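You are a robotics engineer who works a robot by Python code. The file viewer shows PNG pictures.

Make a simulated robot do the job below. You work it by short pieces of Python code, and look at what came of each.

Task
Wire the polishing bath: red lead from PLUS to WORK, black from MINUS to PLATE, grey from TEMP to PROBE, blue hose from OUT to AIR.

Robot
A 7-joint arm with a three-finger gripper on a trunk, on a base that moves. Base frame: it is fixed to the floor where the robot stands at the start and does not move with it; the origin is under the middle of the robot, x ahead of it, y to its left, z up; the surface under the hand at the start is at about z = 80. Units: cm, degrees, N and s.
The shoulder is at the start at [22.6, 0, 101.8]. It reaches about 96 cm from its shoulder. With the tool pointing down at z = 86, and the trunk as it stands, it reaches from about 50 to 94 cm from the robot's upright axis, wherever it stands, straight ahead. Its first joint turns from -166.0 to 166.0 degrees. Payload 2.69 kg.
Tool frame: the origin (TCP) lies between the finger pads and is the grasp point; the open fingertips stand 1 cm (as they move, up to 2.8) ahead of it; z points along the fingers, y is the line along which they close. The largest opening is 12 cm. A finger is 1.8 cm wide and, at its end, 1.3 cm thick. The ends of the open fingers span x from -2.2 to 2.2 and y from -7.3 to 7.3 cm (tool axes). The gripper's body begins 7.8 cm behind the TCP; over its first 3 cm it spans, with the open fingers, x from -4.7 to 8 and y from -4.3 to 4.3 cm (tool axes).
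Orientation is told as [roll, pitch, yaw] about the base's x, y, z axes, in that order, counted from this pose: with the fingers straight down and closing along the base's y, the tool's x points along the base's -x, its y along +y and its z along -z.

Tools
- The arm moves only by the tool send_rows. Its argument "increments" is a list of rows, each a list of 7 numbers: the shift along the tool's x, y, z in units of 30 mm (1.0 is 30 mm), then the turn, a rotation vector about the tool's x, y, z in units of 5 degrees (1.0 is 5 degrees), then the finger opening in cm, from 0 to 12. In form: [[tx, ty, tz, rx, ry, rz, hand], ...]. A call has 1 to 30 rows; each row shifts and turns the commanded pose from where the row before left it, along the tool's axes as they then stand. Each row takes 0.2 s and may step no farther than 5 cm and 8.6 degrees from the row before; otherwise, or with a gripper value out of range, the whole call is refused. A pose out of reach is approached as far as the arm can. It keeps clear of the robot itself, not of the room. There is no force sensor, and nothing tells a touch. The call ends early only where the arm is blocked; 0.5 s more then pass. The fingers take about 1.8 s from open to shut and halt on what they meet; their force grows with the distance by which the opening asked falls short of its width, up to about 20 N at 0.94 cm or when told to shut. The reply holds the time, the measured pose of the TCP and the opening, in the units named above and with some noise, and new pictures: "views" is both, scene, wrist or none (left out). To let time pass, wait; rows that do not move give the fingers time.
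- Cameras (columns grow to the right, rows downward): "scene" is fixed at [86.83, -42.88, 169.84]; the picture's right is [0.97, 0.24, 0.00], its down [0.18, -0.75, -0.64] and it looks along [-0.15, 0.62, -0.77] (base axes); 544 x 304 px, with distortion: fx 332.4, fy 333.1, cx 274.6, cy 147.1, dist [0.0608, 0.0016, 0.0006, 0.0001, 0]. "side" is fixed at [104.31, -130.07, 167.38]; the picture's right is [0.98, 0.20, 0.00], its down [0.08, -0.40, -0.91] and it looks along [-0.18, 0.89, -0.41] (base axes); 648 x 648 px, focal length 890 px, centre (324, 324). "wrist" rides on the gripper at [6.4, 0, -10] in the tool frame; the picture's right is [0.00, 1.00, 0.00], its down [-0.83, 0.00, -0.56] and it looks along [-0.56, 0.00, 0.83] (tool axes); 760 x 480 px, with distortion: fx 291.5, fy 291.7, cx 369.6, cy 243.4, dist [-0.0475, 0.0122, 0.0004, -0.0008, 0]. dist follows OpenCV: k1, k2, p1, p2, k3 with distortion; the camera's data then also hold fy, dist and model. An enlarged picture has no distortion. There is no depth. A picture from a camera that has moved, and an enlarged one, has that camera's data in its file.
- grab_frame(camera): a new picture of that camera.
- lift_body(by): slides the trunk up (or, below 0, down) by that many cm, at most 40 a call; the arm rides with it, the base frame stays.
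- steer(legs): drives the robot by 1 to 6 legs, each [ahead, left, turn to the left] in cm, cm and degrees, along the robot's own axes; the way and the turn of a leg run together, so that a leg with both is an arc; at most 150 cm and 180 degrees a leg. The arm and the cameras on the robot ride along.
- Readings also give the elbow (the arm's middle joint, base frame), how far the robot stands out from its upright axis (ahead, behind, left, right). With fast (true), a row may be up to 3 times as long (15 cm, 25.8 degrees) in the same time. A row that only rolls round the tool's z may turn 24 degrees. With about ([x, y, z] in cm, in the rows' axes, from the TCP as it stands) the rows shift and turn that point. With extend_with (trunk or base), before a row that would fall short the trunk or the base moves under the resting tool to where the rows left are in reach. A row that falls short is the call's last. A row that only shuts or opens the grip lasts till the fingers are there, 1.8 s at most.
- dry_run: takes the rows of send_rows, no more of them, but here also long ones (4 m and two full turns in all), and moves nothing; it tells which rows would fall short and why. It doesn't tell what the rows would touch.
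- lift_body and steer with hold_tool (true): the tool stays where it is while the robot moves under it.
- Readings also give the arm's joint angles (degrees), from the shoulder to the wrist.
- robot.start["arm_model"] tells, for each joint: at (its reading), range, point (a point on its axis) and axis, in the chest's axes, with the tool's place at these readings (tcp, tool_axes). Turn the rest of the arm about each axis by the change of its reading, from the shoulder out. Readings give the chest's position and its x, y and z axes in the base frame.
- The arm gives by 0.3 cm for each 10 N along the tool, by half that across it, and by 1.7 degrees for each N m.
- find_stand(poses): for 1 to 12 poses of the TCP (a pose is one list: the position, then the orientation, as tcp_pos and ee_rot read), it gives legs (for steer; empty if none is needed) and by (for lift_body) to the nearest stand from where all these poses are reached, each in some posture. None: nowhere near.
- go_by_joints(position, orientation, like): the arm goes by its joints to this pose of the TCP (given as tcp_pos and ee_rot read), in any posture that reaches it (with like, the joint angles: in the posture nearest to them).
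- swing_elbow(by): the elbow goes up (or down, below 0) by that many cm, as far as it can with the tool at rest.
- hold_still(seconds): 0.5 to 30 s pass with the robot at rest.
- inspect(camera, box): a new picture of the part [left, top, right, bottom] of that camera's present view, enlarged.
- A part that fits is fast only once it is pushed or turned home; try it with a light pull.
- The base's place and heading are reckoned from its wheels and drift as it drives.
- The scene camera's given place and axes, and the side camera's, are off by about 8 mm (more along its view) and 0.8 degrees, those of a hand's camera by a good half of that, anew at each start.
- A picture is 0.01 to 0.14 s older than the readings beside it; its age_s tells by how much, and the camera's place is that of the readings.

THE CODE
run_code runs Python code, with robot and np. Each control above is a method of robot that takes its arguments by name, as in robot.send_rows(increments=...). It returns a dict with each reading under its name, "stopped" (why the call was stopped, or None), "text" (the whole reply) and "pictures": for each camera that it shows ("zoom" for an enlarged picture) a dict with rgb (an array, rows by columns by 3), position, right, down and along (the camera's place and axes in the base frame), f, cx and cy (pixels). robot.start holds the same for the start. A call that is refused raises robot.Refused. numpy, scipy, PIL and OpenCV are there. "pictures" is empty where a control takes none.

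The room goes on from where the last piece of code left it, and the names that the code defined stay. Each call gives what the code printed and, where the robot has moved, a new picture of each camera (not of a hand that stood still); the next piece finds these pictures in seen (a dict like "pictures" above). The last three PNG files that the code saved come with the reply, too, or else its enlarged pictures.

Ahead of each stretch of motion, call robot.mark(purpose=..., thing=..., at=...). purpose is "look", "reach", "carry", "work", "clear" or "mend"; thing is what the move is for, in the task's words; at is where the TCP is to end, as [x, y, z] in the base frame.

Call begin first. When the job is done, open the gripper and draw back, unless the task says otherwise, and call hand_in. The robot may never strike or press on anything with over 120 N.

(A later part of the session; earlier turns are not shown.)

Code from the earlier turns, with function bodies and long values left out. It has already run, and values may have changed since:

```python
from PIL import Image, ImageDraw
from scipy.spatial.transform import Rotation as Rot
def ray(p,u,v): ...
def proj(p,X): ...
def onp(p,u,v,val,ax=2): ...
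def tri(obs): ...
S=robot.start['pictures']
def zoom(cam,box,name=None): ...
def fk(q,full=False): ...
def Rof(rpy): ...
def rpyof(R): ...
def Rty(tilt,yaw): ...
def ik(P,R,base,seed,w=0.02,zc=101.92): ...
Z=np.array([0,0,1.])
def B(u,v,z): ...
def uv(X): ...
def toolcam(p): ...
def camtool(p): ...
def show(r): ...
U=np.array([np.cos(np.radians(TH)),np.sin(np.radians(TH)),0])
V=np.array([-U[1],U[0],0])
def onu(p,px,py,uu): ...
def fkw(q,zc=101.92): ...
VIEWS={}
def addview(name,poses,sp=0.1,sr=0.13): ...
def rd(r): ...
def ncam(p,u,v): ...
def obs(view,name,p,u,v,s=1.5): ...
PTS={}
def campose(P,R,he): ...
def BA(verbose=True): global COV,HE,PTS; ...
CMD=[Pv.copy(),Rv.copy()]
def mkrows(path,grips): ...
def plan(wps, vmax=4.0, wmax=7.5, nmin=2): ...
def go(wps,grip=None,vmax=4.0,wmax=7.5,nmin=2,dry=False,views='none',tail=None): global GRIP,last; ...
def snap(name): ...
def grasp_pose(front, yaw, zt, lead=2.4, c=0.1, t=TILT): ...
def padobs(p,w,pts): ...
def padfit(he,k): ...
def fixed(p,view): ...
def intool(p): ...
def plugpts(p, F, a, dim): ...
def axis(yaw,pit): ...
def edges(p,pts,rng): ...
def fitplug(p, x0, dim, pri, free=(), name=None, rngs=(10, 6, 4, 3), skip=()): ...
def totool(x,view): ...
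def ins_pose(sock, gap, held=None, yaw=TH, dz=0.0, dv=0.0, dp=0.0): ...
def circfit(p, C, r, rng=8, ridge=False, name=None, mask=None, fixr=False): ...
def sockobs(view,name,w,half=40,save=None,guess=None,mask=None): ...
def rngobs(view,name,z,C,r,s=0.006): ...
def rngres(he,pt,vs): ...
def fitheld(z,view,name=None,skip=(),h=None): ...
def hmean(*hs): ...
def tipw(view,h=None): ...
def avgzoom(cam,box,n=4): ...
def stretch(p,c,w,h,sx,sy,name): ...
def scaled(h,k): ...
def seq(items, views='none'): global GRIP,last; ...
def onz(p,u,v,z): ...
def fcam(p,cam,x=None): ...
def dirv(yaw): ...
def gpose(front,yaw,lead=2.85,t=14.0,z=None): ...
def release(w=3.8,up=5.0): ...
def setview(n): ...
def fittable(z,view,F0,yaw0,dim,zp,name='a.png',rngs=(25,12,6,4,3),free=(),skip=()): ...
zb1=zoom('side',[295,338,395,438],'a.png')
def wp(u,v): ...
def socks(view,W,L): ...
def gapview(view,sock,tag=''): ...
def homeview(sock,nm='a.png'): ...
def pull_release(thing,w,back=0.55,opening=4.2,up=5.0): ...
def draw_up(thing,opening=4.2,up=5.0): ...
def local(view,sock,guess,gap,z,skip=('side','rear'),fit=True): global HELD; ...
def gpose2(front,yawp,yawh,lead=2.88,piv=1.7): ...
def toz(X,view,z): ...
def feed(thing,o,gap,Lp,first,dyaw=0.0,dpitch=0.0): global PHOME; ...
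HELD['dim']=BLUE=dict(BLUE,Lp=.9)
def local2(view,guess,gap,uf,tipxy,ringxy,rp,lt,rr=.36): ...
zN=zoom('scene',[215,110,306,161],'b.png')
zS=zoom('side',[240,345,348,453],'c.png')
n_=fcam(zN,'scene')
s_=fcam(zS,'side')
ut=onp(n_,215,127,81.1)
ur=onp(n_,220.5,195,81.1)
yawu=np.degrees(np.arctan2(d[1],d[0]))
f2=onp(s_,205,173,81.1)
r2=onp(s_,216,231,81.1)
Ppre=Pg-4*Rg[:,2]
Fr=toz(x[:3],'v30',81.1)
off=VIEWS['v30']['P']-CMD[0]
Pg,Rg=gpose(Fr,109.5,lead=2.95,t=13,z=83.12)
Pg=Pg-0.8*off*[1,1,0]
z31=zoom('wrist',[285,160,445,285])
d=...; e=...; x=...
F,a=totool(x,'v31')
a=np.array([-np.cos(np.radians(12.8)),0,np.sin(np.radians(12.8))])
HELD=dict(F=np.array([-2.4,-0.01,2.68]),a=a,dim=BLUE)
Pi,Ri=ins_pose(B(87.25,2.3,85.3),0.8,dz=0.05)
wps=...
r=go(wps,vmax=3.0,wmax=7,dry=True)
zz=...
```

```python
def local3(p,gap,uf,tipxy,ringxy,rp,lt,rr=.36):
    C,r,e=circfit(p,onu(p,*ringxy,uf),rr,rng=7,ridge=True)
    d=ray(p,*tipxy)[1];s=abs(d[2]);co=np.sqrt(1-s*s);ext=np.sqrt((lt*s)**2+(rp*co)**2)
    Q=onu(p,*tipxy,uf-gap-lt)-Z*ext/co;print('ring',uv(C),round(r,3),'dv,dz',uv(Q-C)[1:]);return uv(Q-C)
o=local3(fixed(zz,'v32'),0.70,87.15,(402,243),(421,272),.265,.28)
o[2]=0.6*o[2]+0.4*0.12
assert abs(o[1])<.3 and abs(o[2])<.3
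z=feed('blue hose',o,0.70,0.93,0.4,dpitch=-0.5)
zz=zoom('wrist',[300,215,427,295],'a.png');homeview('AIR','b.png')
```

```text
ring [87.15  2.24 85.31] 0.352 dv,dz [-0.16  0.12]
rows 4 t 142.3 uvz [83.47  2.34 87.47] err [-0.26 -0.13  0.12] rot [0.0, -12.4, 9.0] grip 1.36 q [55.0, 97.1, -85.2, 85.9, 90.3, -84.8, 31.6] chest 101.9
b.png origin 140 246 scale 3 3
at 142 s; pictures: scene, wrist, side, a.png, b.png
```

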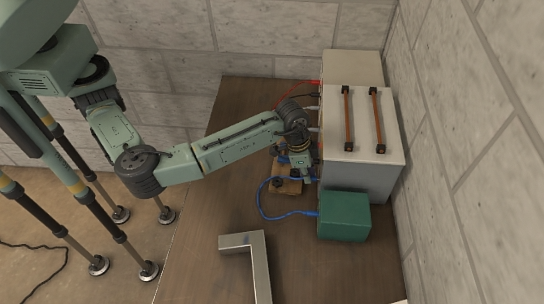

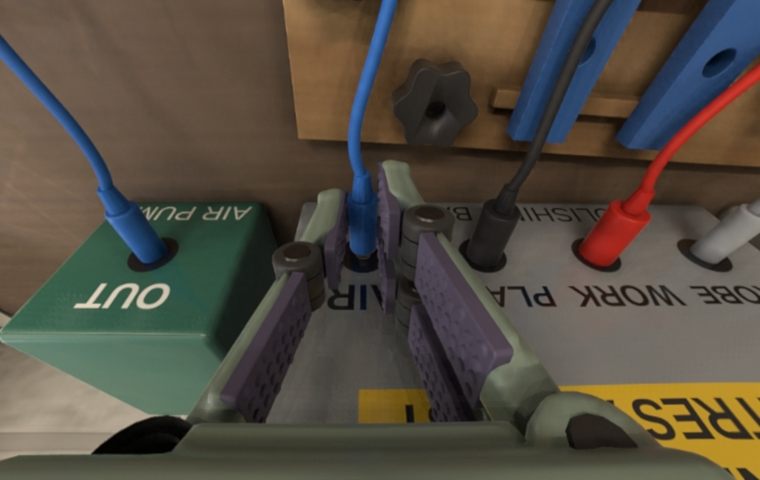

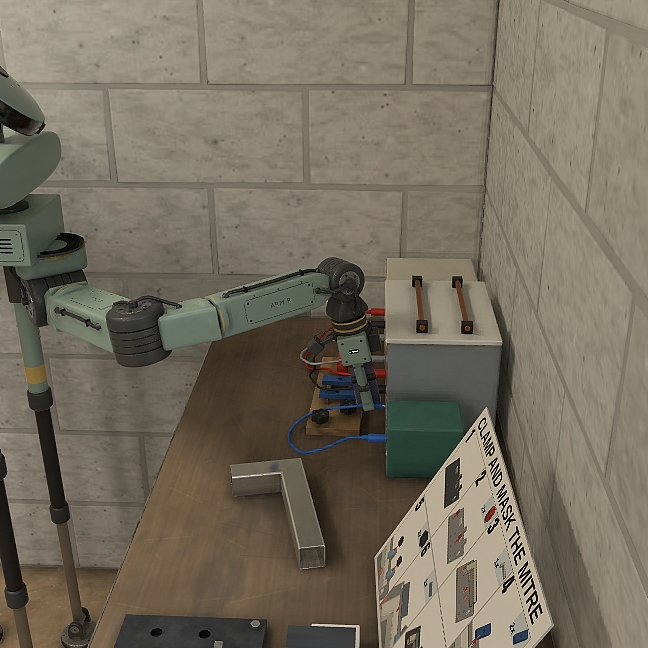

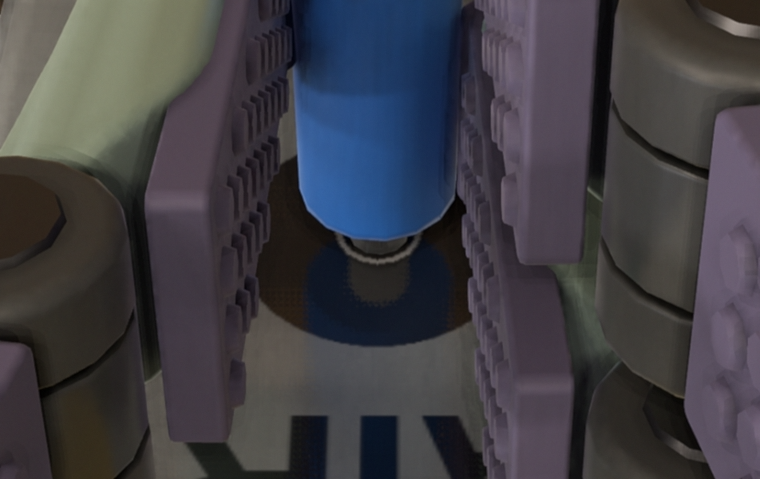

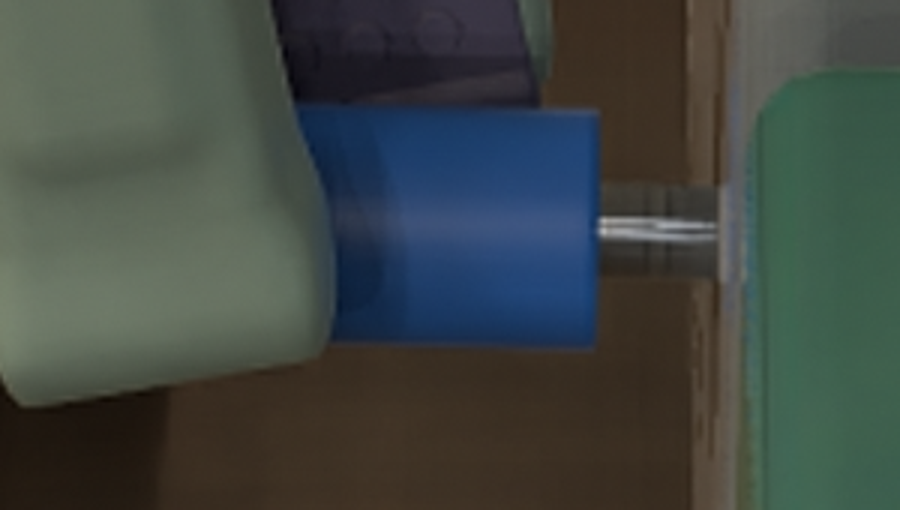

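```python
tip=HELD['F']+HELD['a']*0.5;R0=CMD[1];R1=Rot.from_rotvec(-np.radians(0.9)*V).as_matrix()@R0
go([(CMD[0]+R0@tip-R1@tip+1.25*U-0.08*Z,R1)],vmax=0.4)
homeview('AIR');z=zoom('wrist',[265,150,465,330],'b.png')
```

```text
rows 5 t 143.5 uvz [84.16  2.18 87.38] err [-0.79 -0.29  0.17] rot [-0.1, -12.4, 8.8] grip 1.36 q [53.8, 96.9, -85.3, 83.9, 90.0, -84.9, 31.1] chest 101.94
a.png origin 140 246 scale 3 3
at 144 s; pictures: scene, wrist, side, a.png, b.png
```

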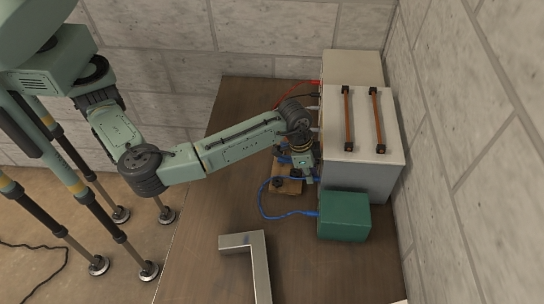

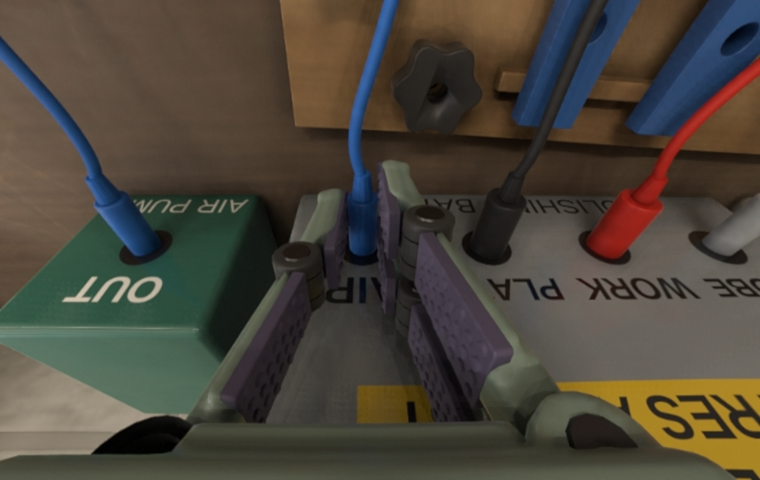

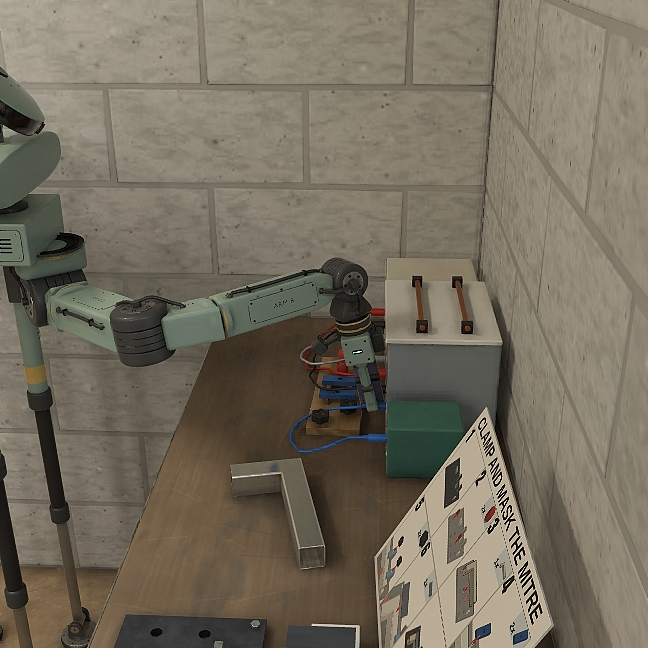

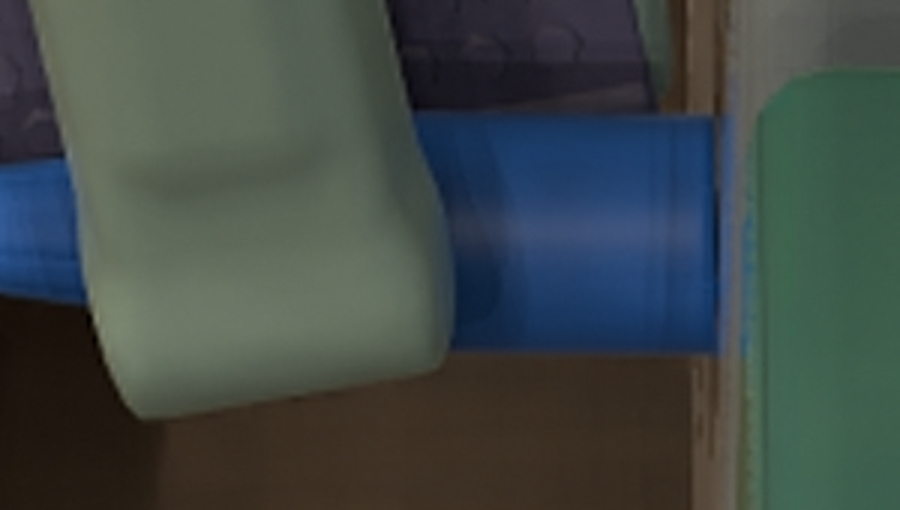

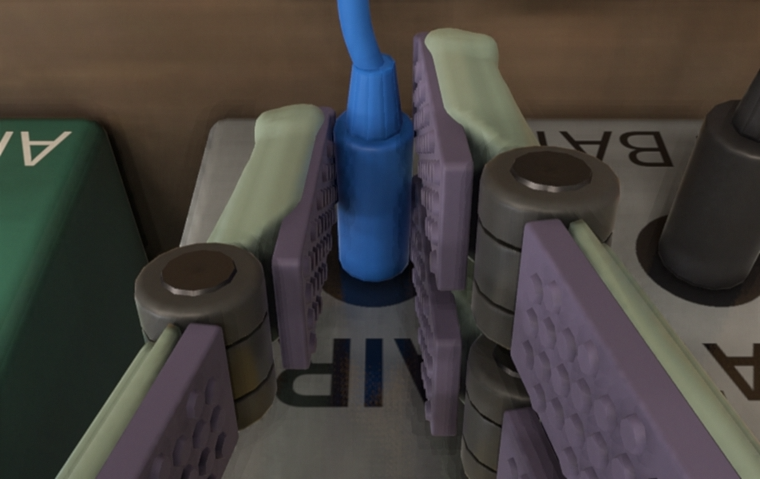

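```python
go([(CMD[0]+0.12*U,CMD[1])],vmax=0.4)
homeview('AIR','b.png')
P,R=CMD[0].copy(),CMD[1].copy();P2=P+R@tip-R0@tip;w=1.27
robot.mark(purpose='work',thing='blue hose',at=(P2-1.0*U).round(1).tolist())
seq([(P2-0.5*U+0.06*Z,R0,w),(P2-0.65*U+0.08*Z,R0,w),(P2-0.82*U+0.08*Z,R0,w),(P2-1.0*U+0.08*Z,R0,w)])
homeview('AIR','a.png')
```

```text
rows 2 t 144.2 uvz [84.3   2.41 87.37] err [-0.78 -0.06  0.16] rot [-0.2, -11.9, 8.8] grip 1.36 q [53.4, 96.9, -85.3, 83.2, 90.2, -85.3, 30.8] chest 101.94
b.png origin 140 246 scale 3 3
rows 4 t 145.3 uvz [84.11  2.45 87.45] err [ 0.   -0.02  0.1 ] rot [-0.1, -12.7, 8.6] grip 1.45 chest 101.92
a.png origin 140 246 scale 3 3
at 145 s; pictures: scene, wrist, side, b.png, a.png
```

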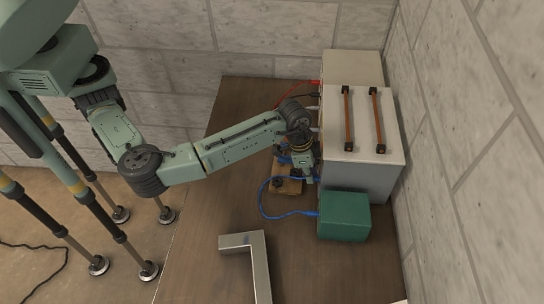

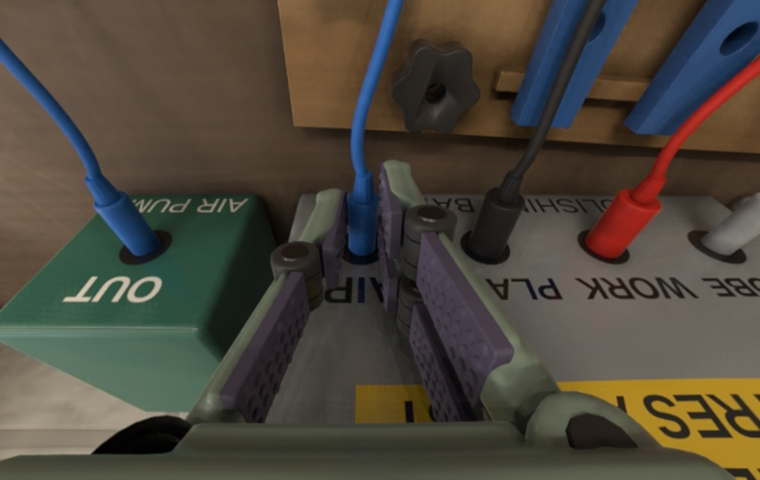

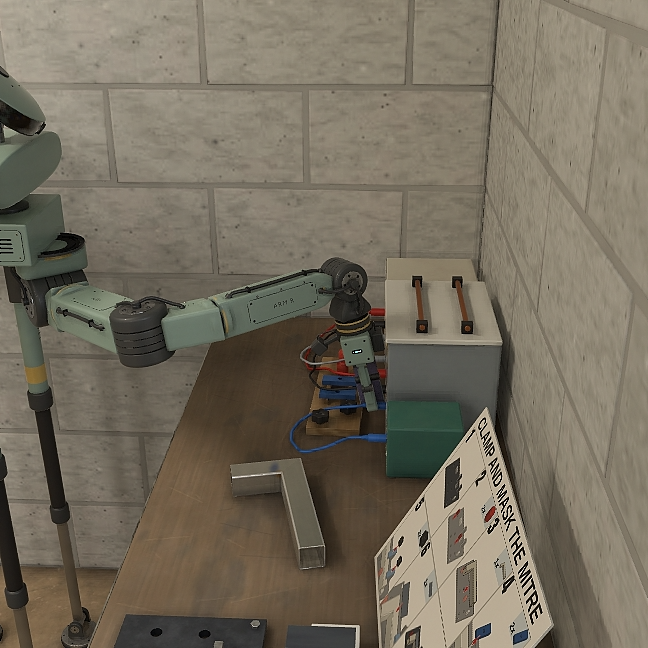

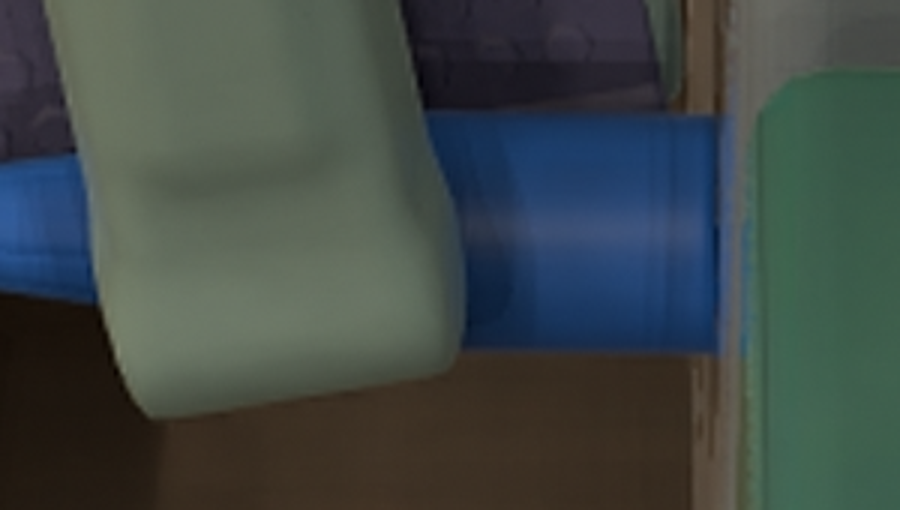

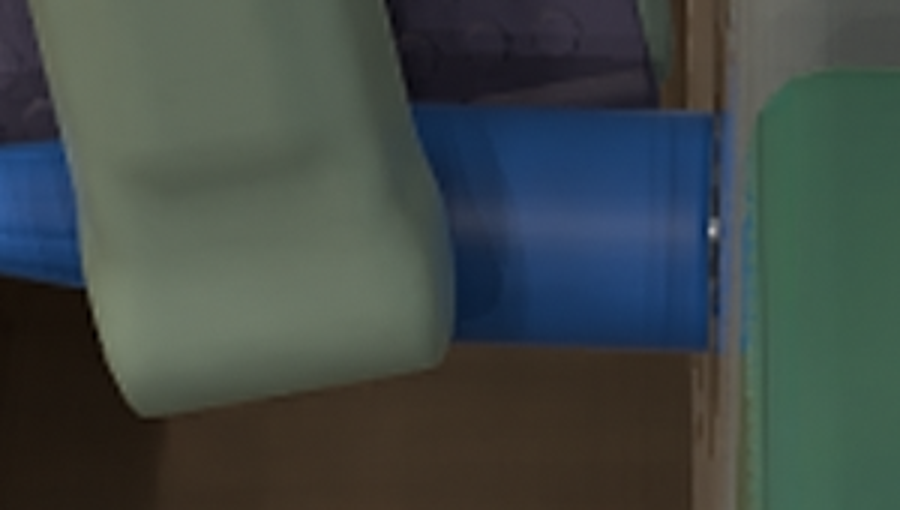

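```python
P,R=CMD[0].copy(),CMD[1].copy()
robot.mark(purpose='clear',thing='blue hose',at=(P-5*R[:,2]).round(1).tolist())
seq([(P,R,3.0)])
homeview('AIR','a.png');homeview('OUT','b.png')
c=proj(fcam(S['scene'],'scene'),B(86,-3.5,85.3));z=avgzoom('scene',[c[0]-25,c[1]-25,c[0]+25,c[1]+25],4);stretch(z,[272,153],200,307,5,3,'c.png')
```

```text
rows 1 t 146.1 uvz [84.01  2.46 87.34] err [-0.1  -0.01 -0.01] rot [-0.1, -12.8, 9.1] grip 3.03 chest 101.93
a.png origin 140 246 scale 3 3
b.png origin 145 239 scale 3 3
c.png origin 172 0 scale 5 3
at 146 s; pictures: scene, wrist, side, a.png, b.png, c.png
```

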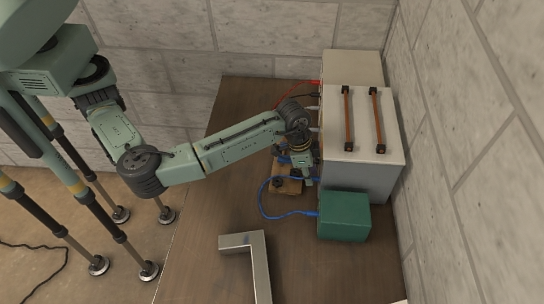

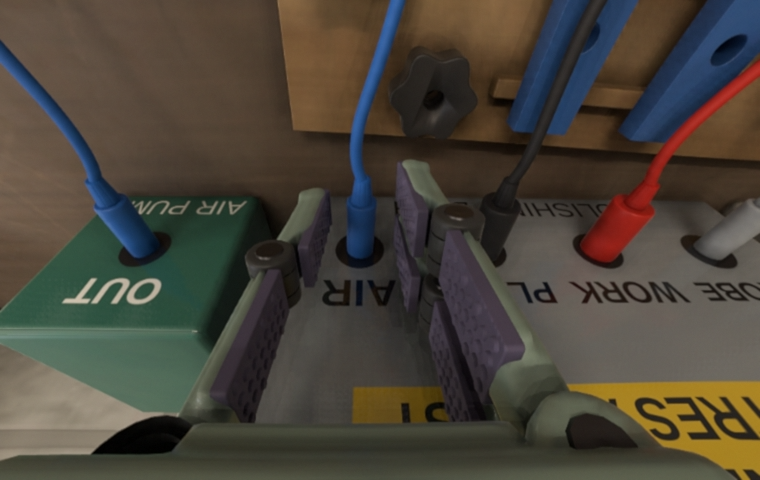

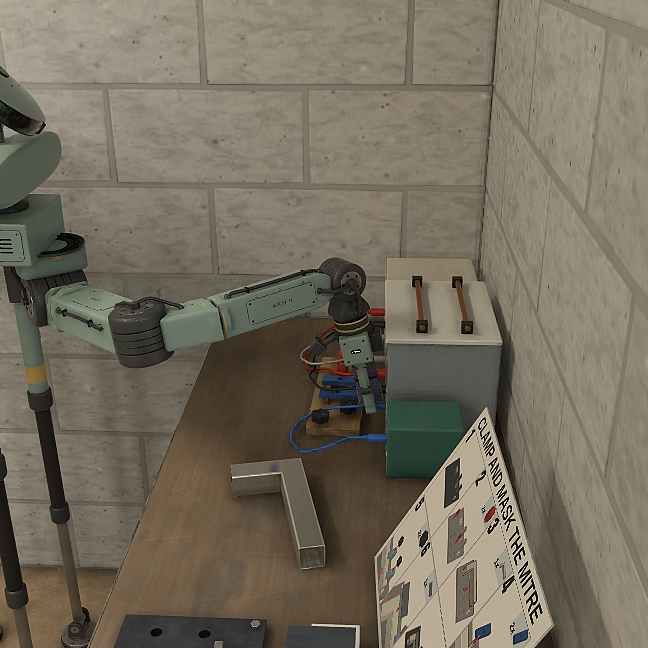

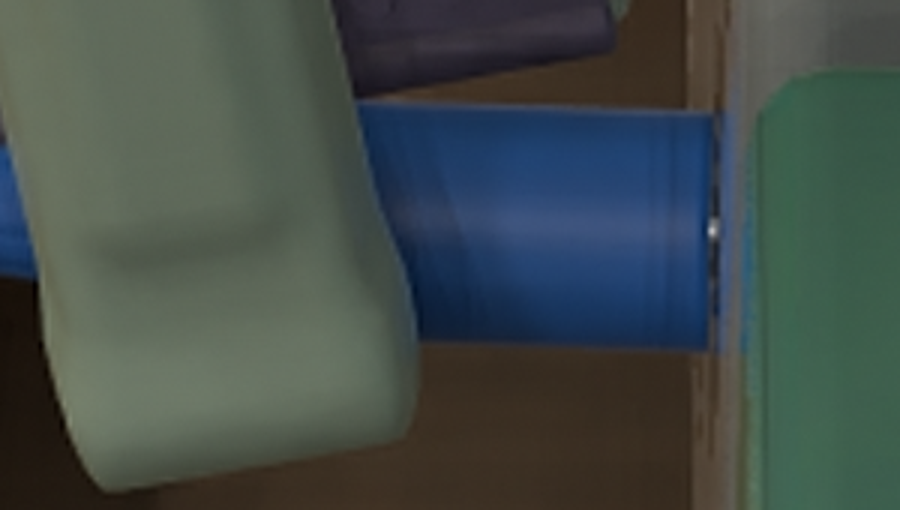

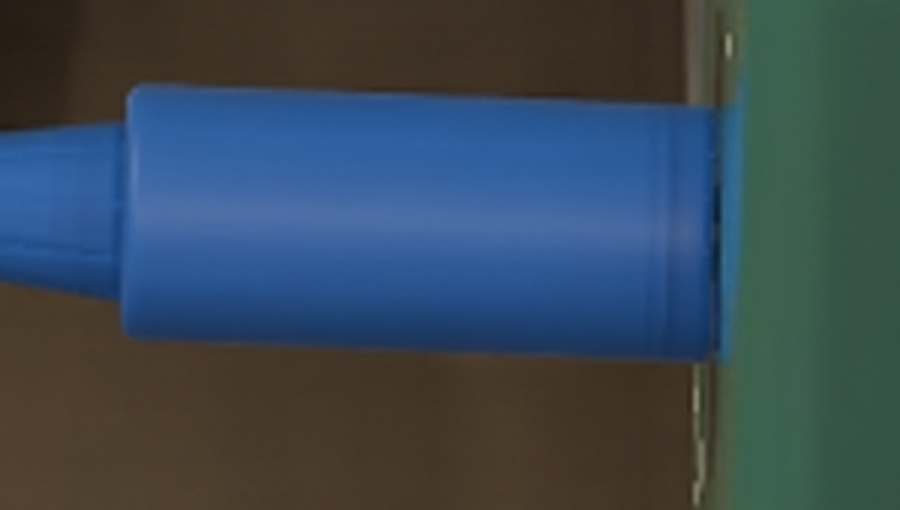

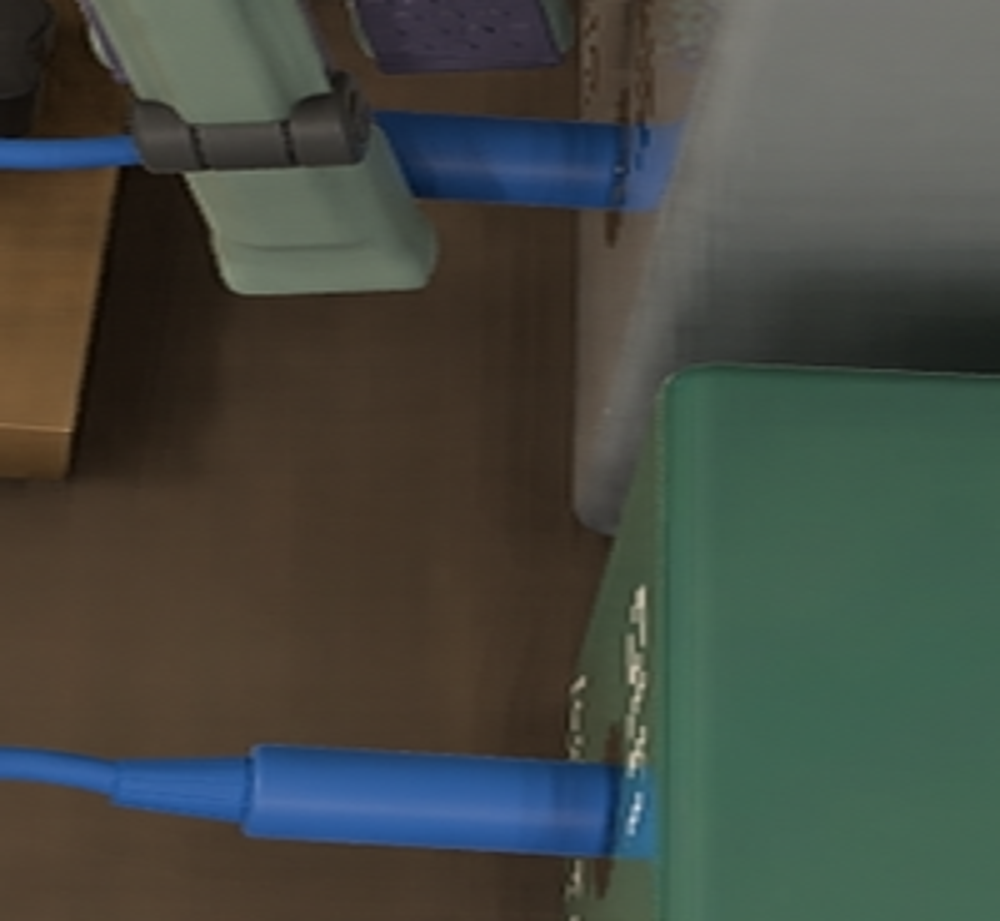

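```python
P,R=CMD[0]+B(0.1,-0.12,-0.03),CMD[1].copy()
R1=Rot.from_rotvec(-np.radians(0.7)*V).as_matrix()@R
robot.mark(purpose='work',thing='blue hose',at=(P+0.1*U).round(1).tolist())
seq([(P,R,2.2),(P,R,0.0),(P+0.25*U,R,0.0),(P+0.48*U-0.06*Z,R1,0.0),(P+0.66*U-0.12*Z,R1,0.0)])
homeview('AIR','b.png')
robot.mark(purpose='clear',thing='blue hose',at=(P-5*R[:,2]).round(1).tolist())
seq([(P+0.1*U,R,3.0),(P-0.1*U,R,3.0)])
homeview('AIR','a.png')
```

```text
rows 5 t 148.0 uvz [84.09  2.37 87.46] err [-0.78  0.01  0.26] rot [-0.2, -12.0, 9.0] grip 1.38 chest 101.73
b.png origin 140 246 scale 3 3
rows 2 t 148.8 uvz [83.93  2.22 87.37] err [-0.17 -0.14  0.05] rot [0.0, -12.7, 9.0] grip 3.02 chest 101.86
a.png origin 140 246 scale 3 3
at 149 s; pictures: scene, wrist, side, b.png, a.png
```

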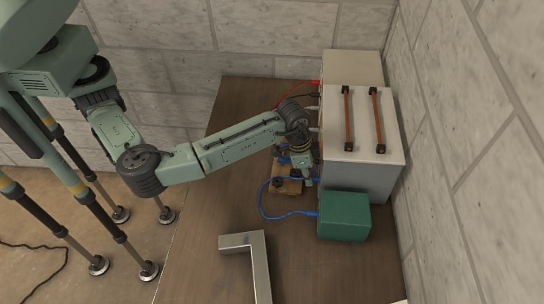

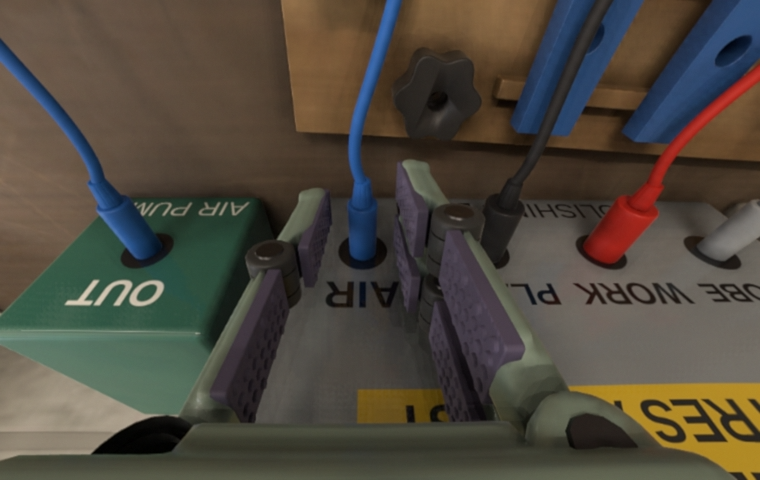

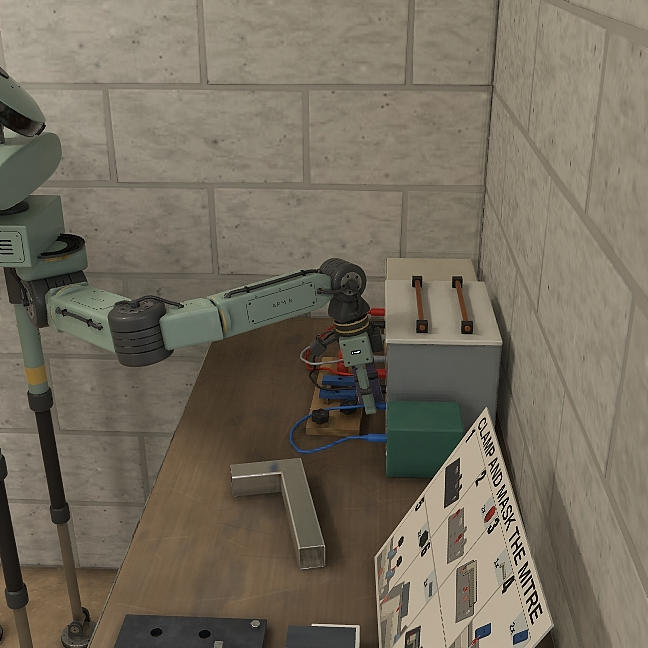

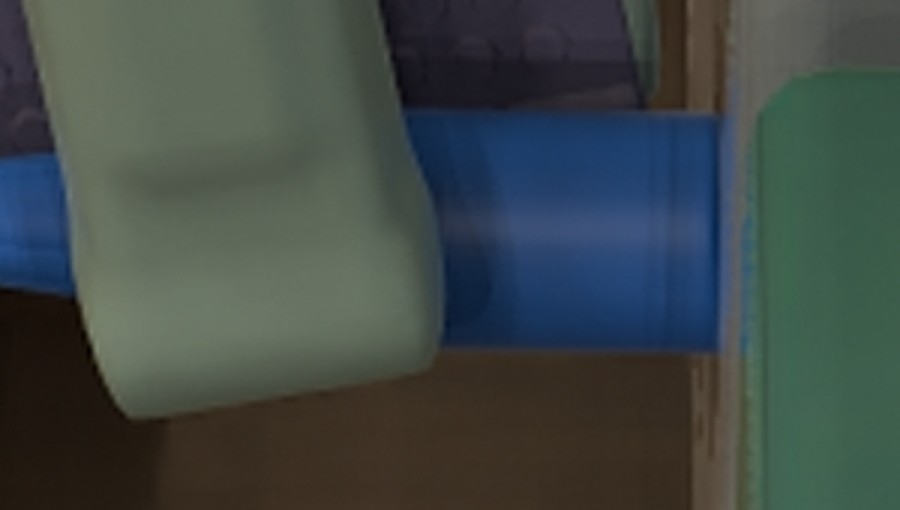

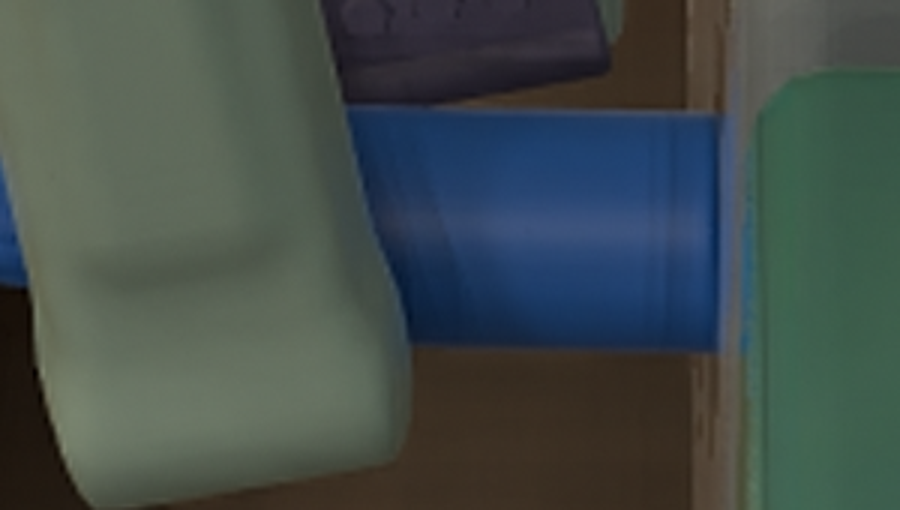

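```python
P,R=CMD[0].copy(),CMD[1].copy();Pe=B(62,6,101)
robot.mark(purpose='clear',thing='blue hose',at=Pe.round(1).tolist())
go([(P+B(-0.8,0,4),R),(B(77,3,97),Rty(12,9)),(Pe,Rty(10,9))],grip=lambda n:[3.0]*3+[12.0]*(n-3),vmax=3.5)
z=zoom('side',[280,295,440,455],'a.png')
z=zoom('scene',[225,70,385,230],'b.png')
z=zoom('wrist',[200,230,640,430],'c.png')
```

```text
rows 10 t 151.2 uvz [ 61.68   5.94 101.03] err [-0.32 -0.06  0.03] rot [-0.1, -10.4, 9.0] grip 12.0 q [77.8, 107.0, -62.4, 120.5, 111.2, -96.7, 49.0] chest 102.05
at 151 s; pictures: scene, wrist, side, a.png, b.png, c.png
```

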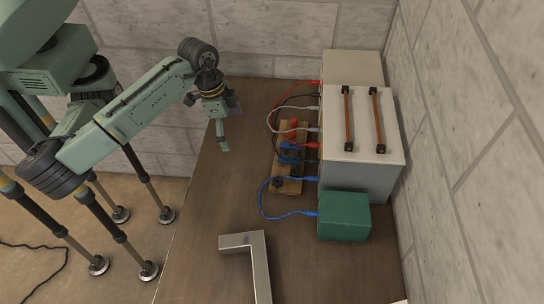

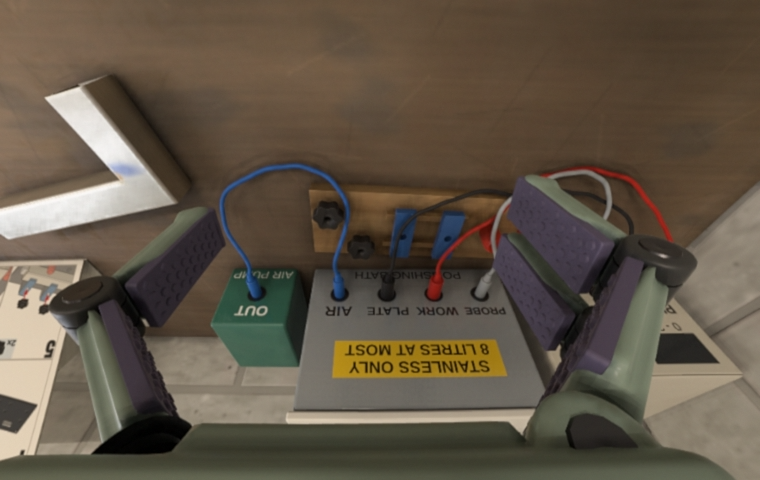

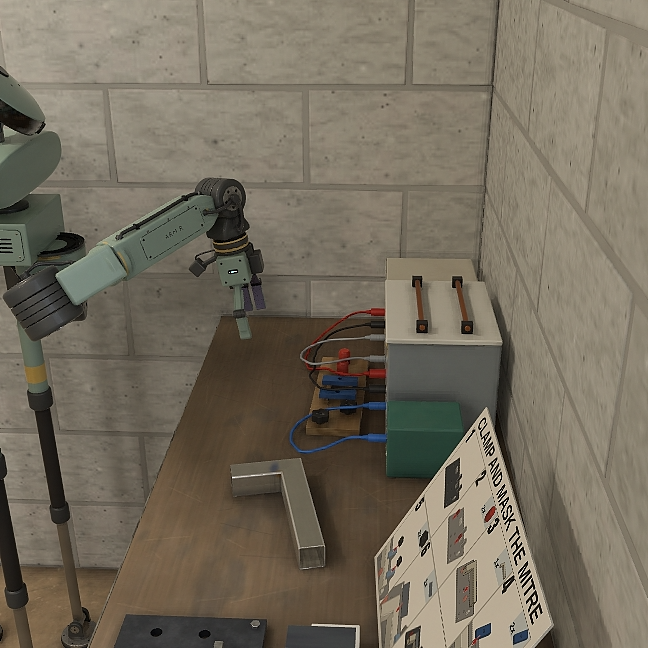

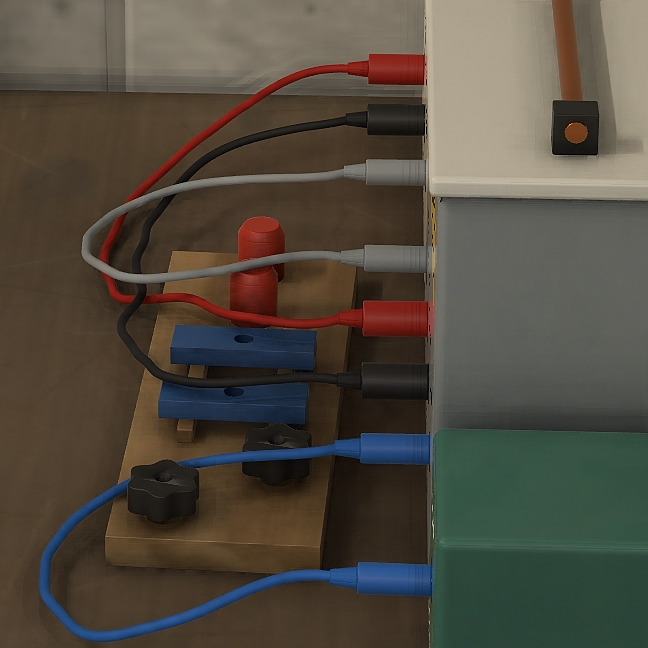

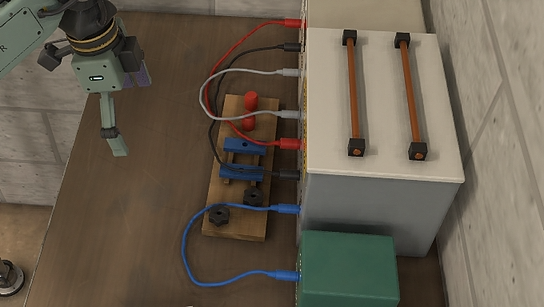

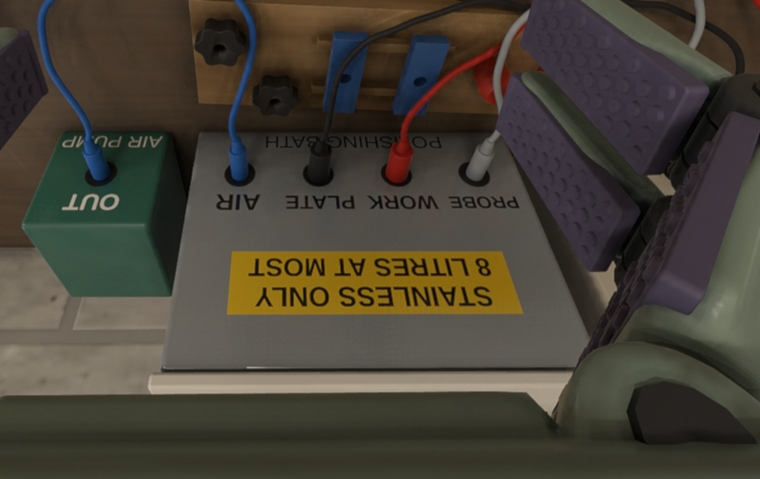

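```python
tiles=[]
for n in ['PLUS','MINUS','TEMP','PROBE','WORK','PLATE','AIR','OUT']:
    c=proj(fcam(S['side'],'side'),PTS[n]);z=avgzoom('side',[c[0]-35,c[1]-30,c[0]+25,c[1]+30],3);a=proj(fcam(z,'side'),PTS[n]).astype(int)
    im=Image.fromarray(z['rgb'][a[1]-60:a[1]+60,a[0]-90:a[0]+30]).resize((300,300),Image.BICUBIC);ImageDraw.Draw(im).text((5,5),n,fill='yellow');tiles.append(np.array(im))
Image.fromarray(np.vstack([np.hstack(tiles[:4]),np.hstack(tiles[4:])])).save('a.png')
now=zoom('side',[140,240,520,600]);old=Image.open('004_zoom.png').convert('RGB') if __import__('os').path.exists('004_zoom.png') else None
z=zoom('side',[295,338,395,438]);Image.fromarray(np.hstack([zb1['rgb'],z['rgb']])).save('b.png')
if old is not None: Image.fromarray(np.hstack([np.array(old),now['rgb']])).save('c.png')
```

```text
at 151 s; pictures: a.png, b.png
```

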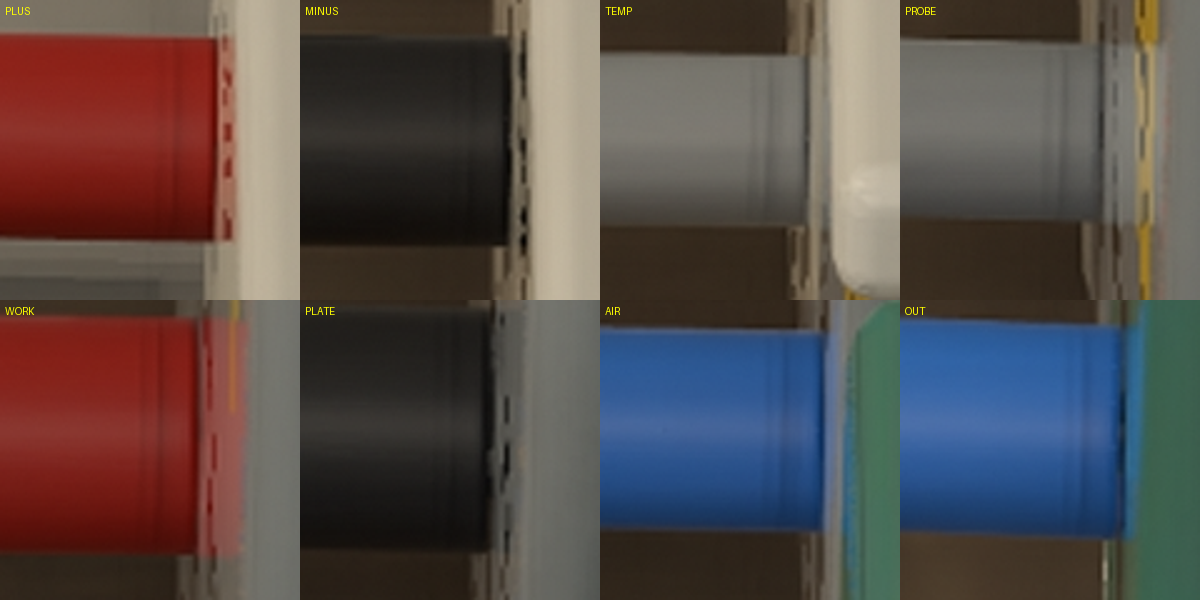

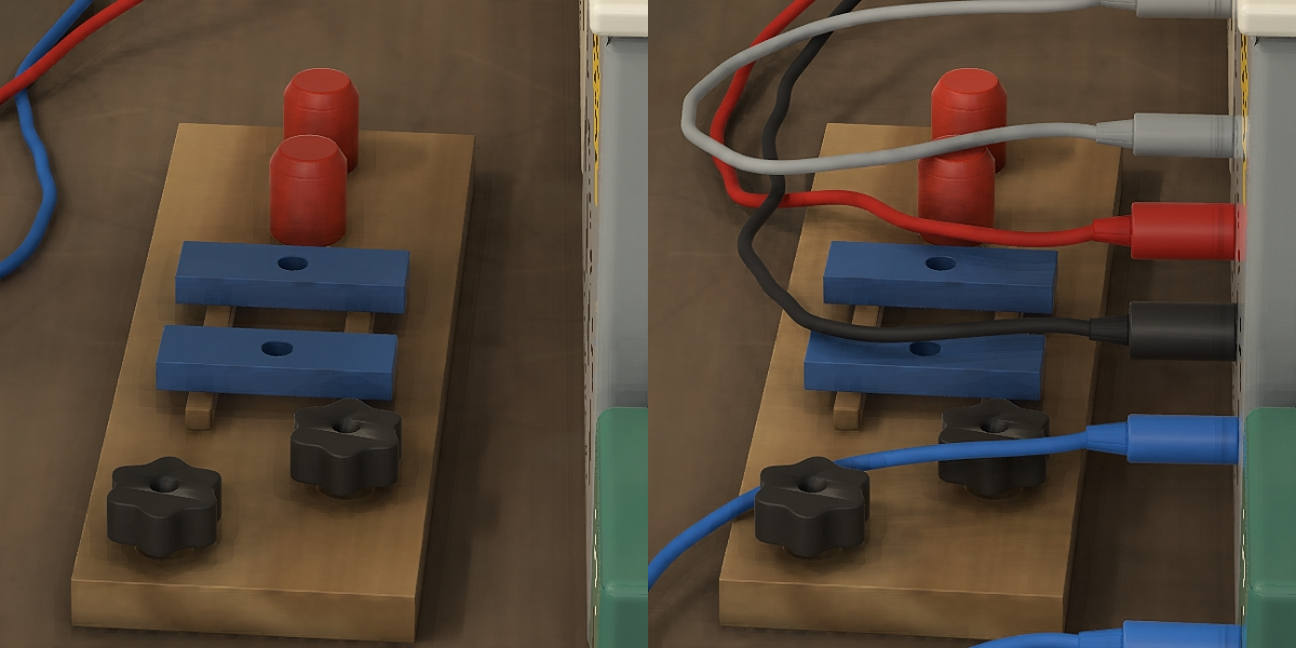

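Request:
hand_in()

```text
Handed in.
```

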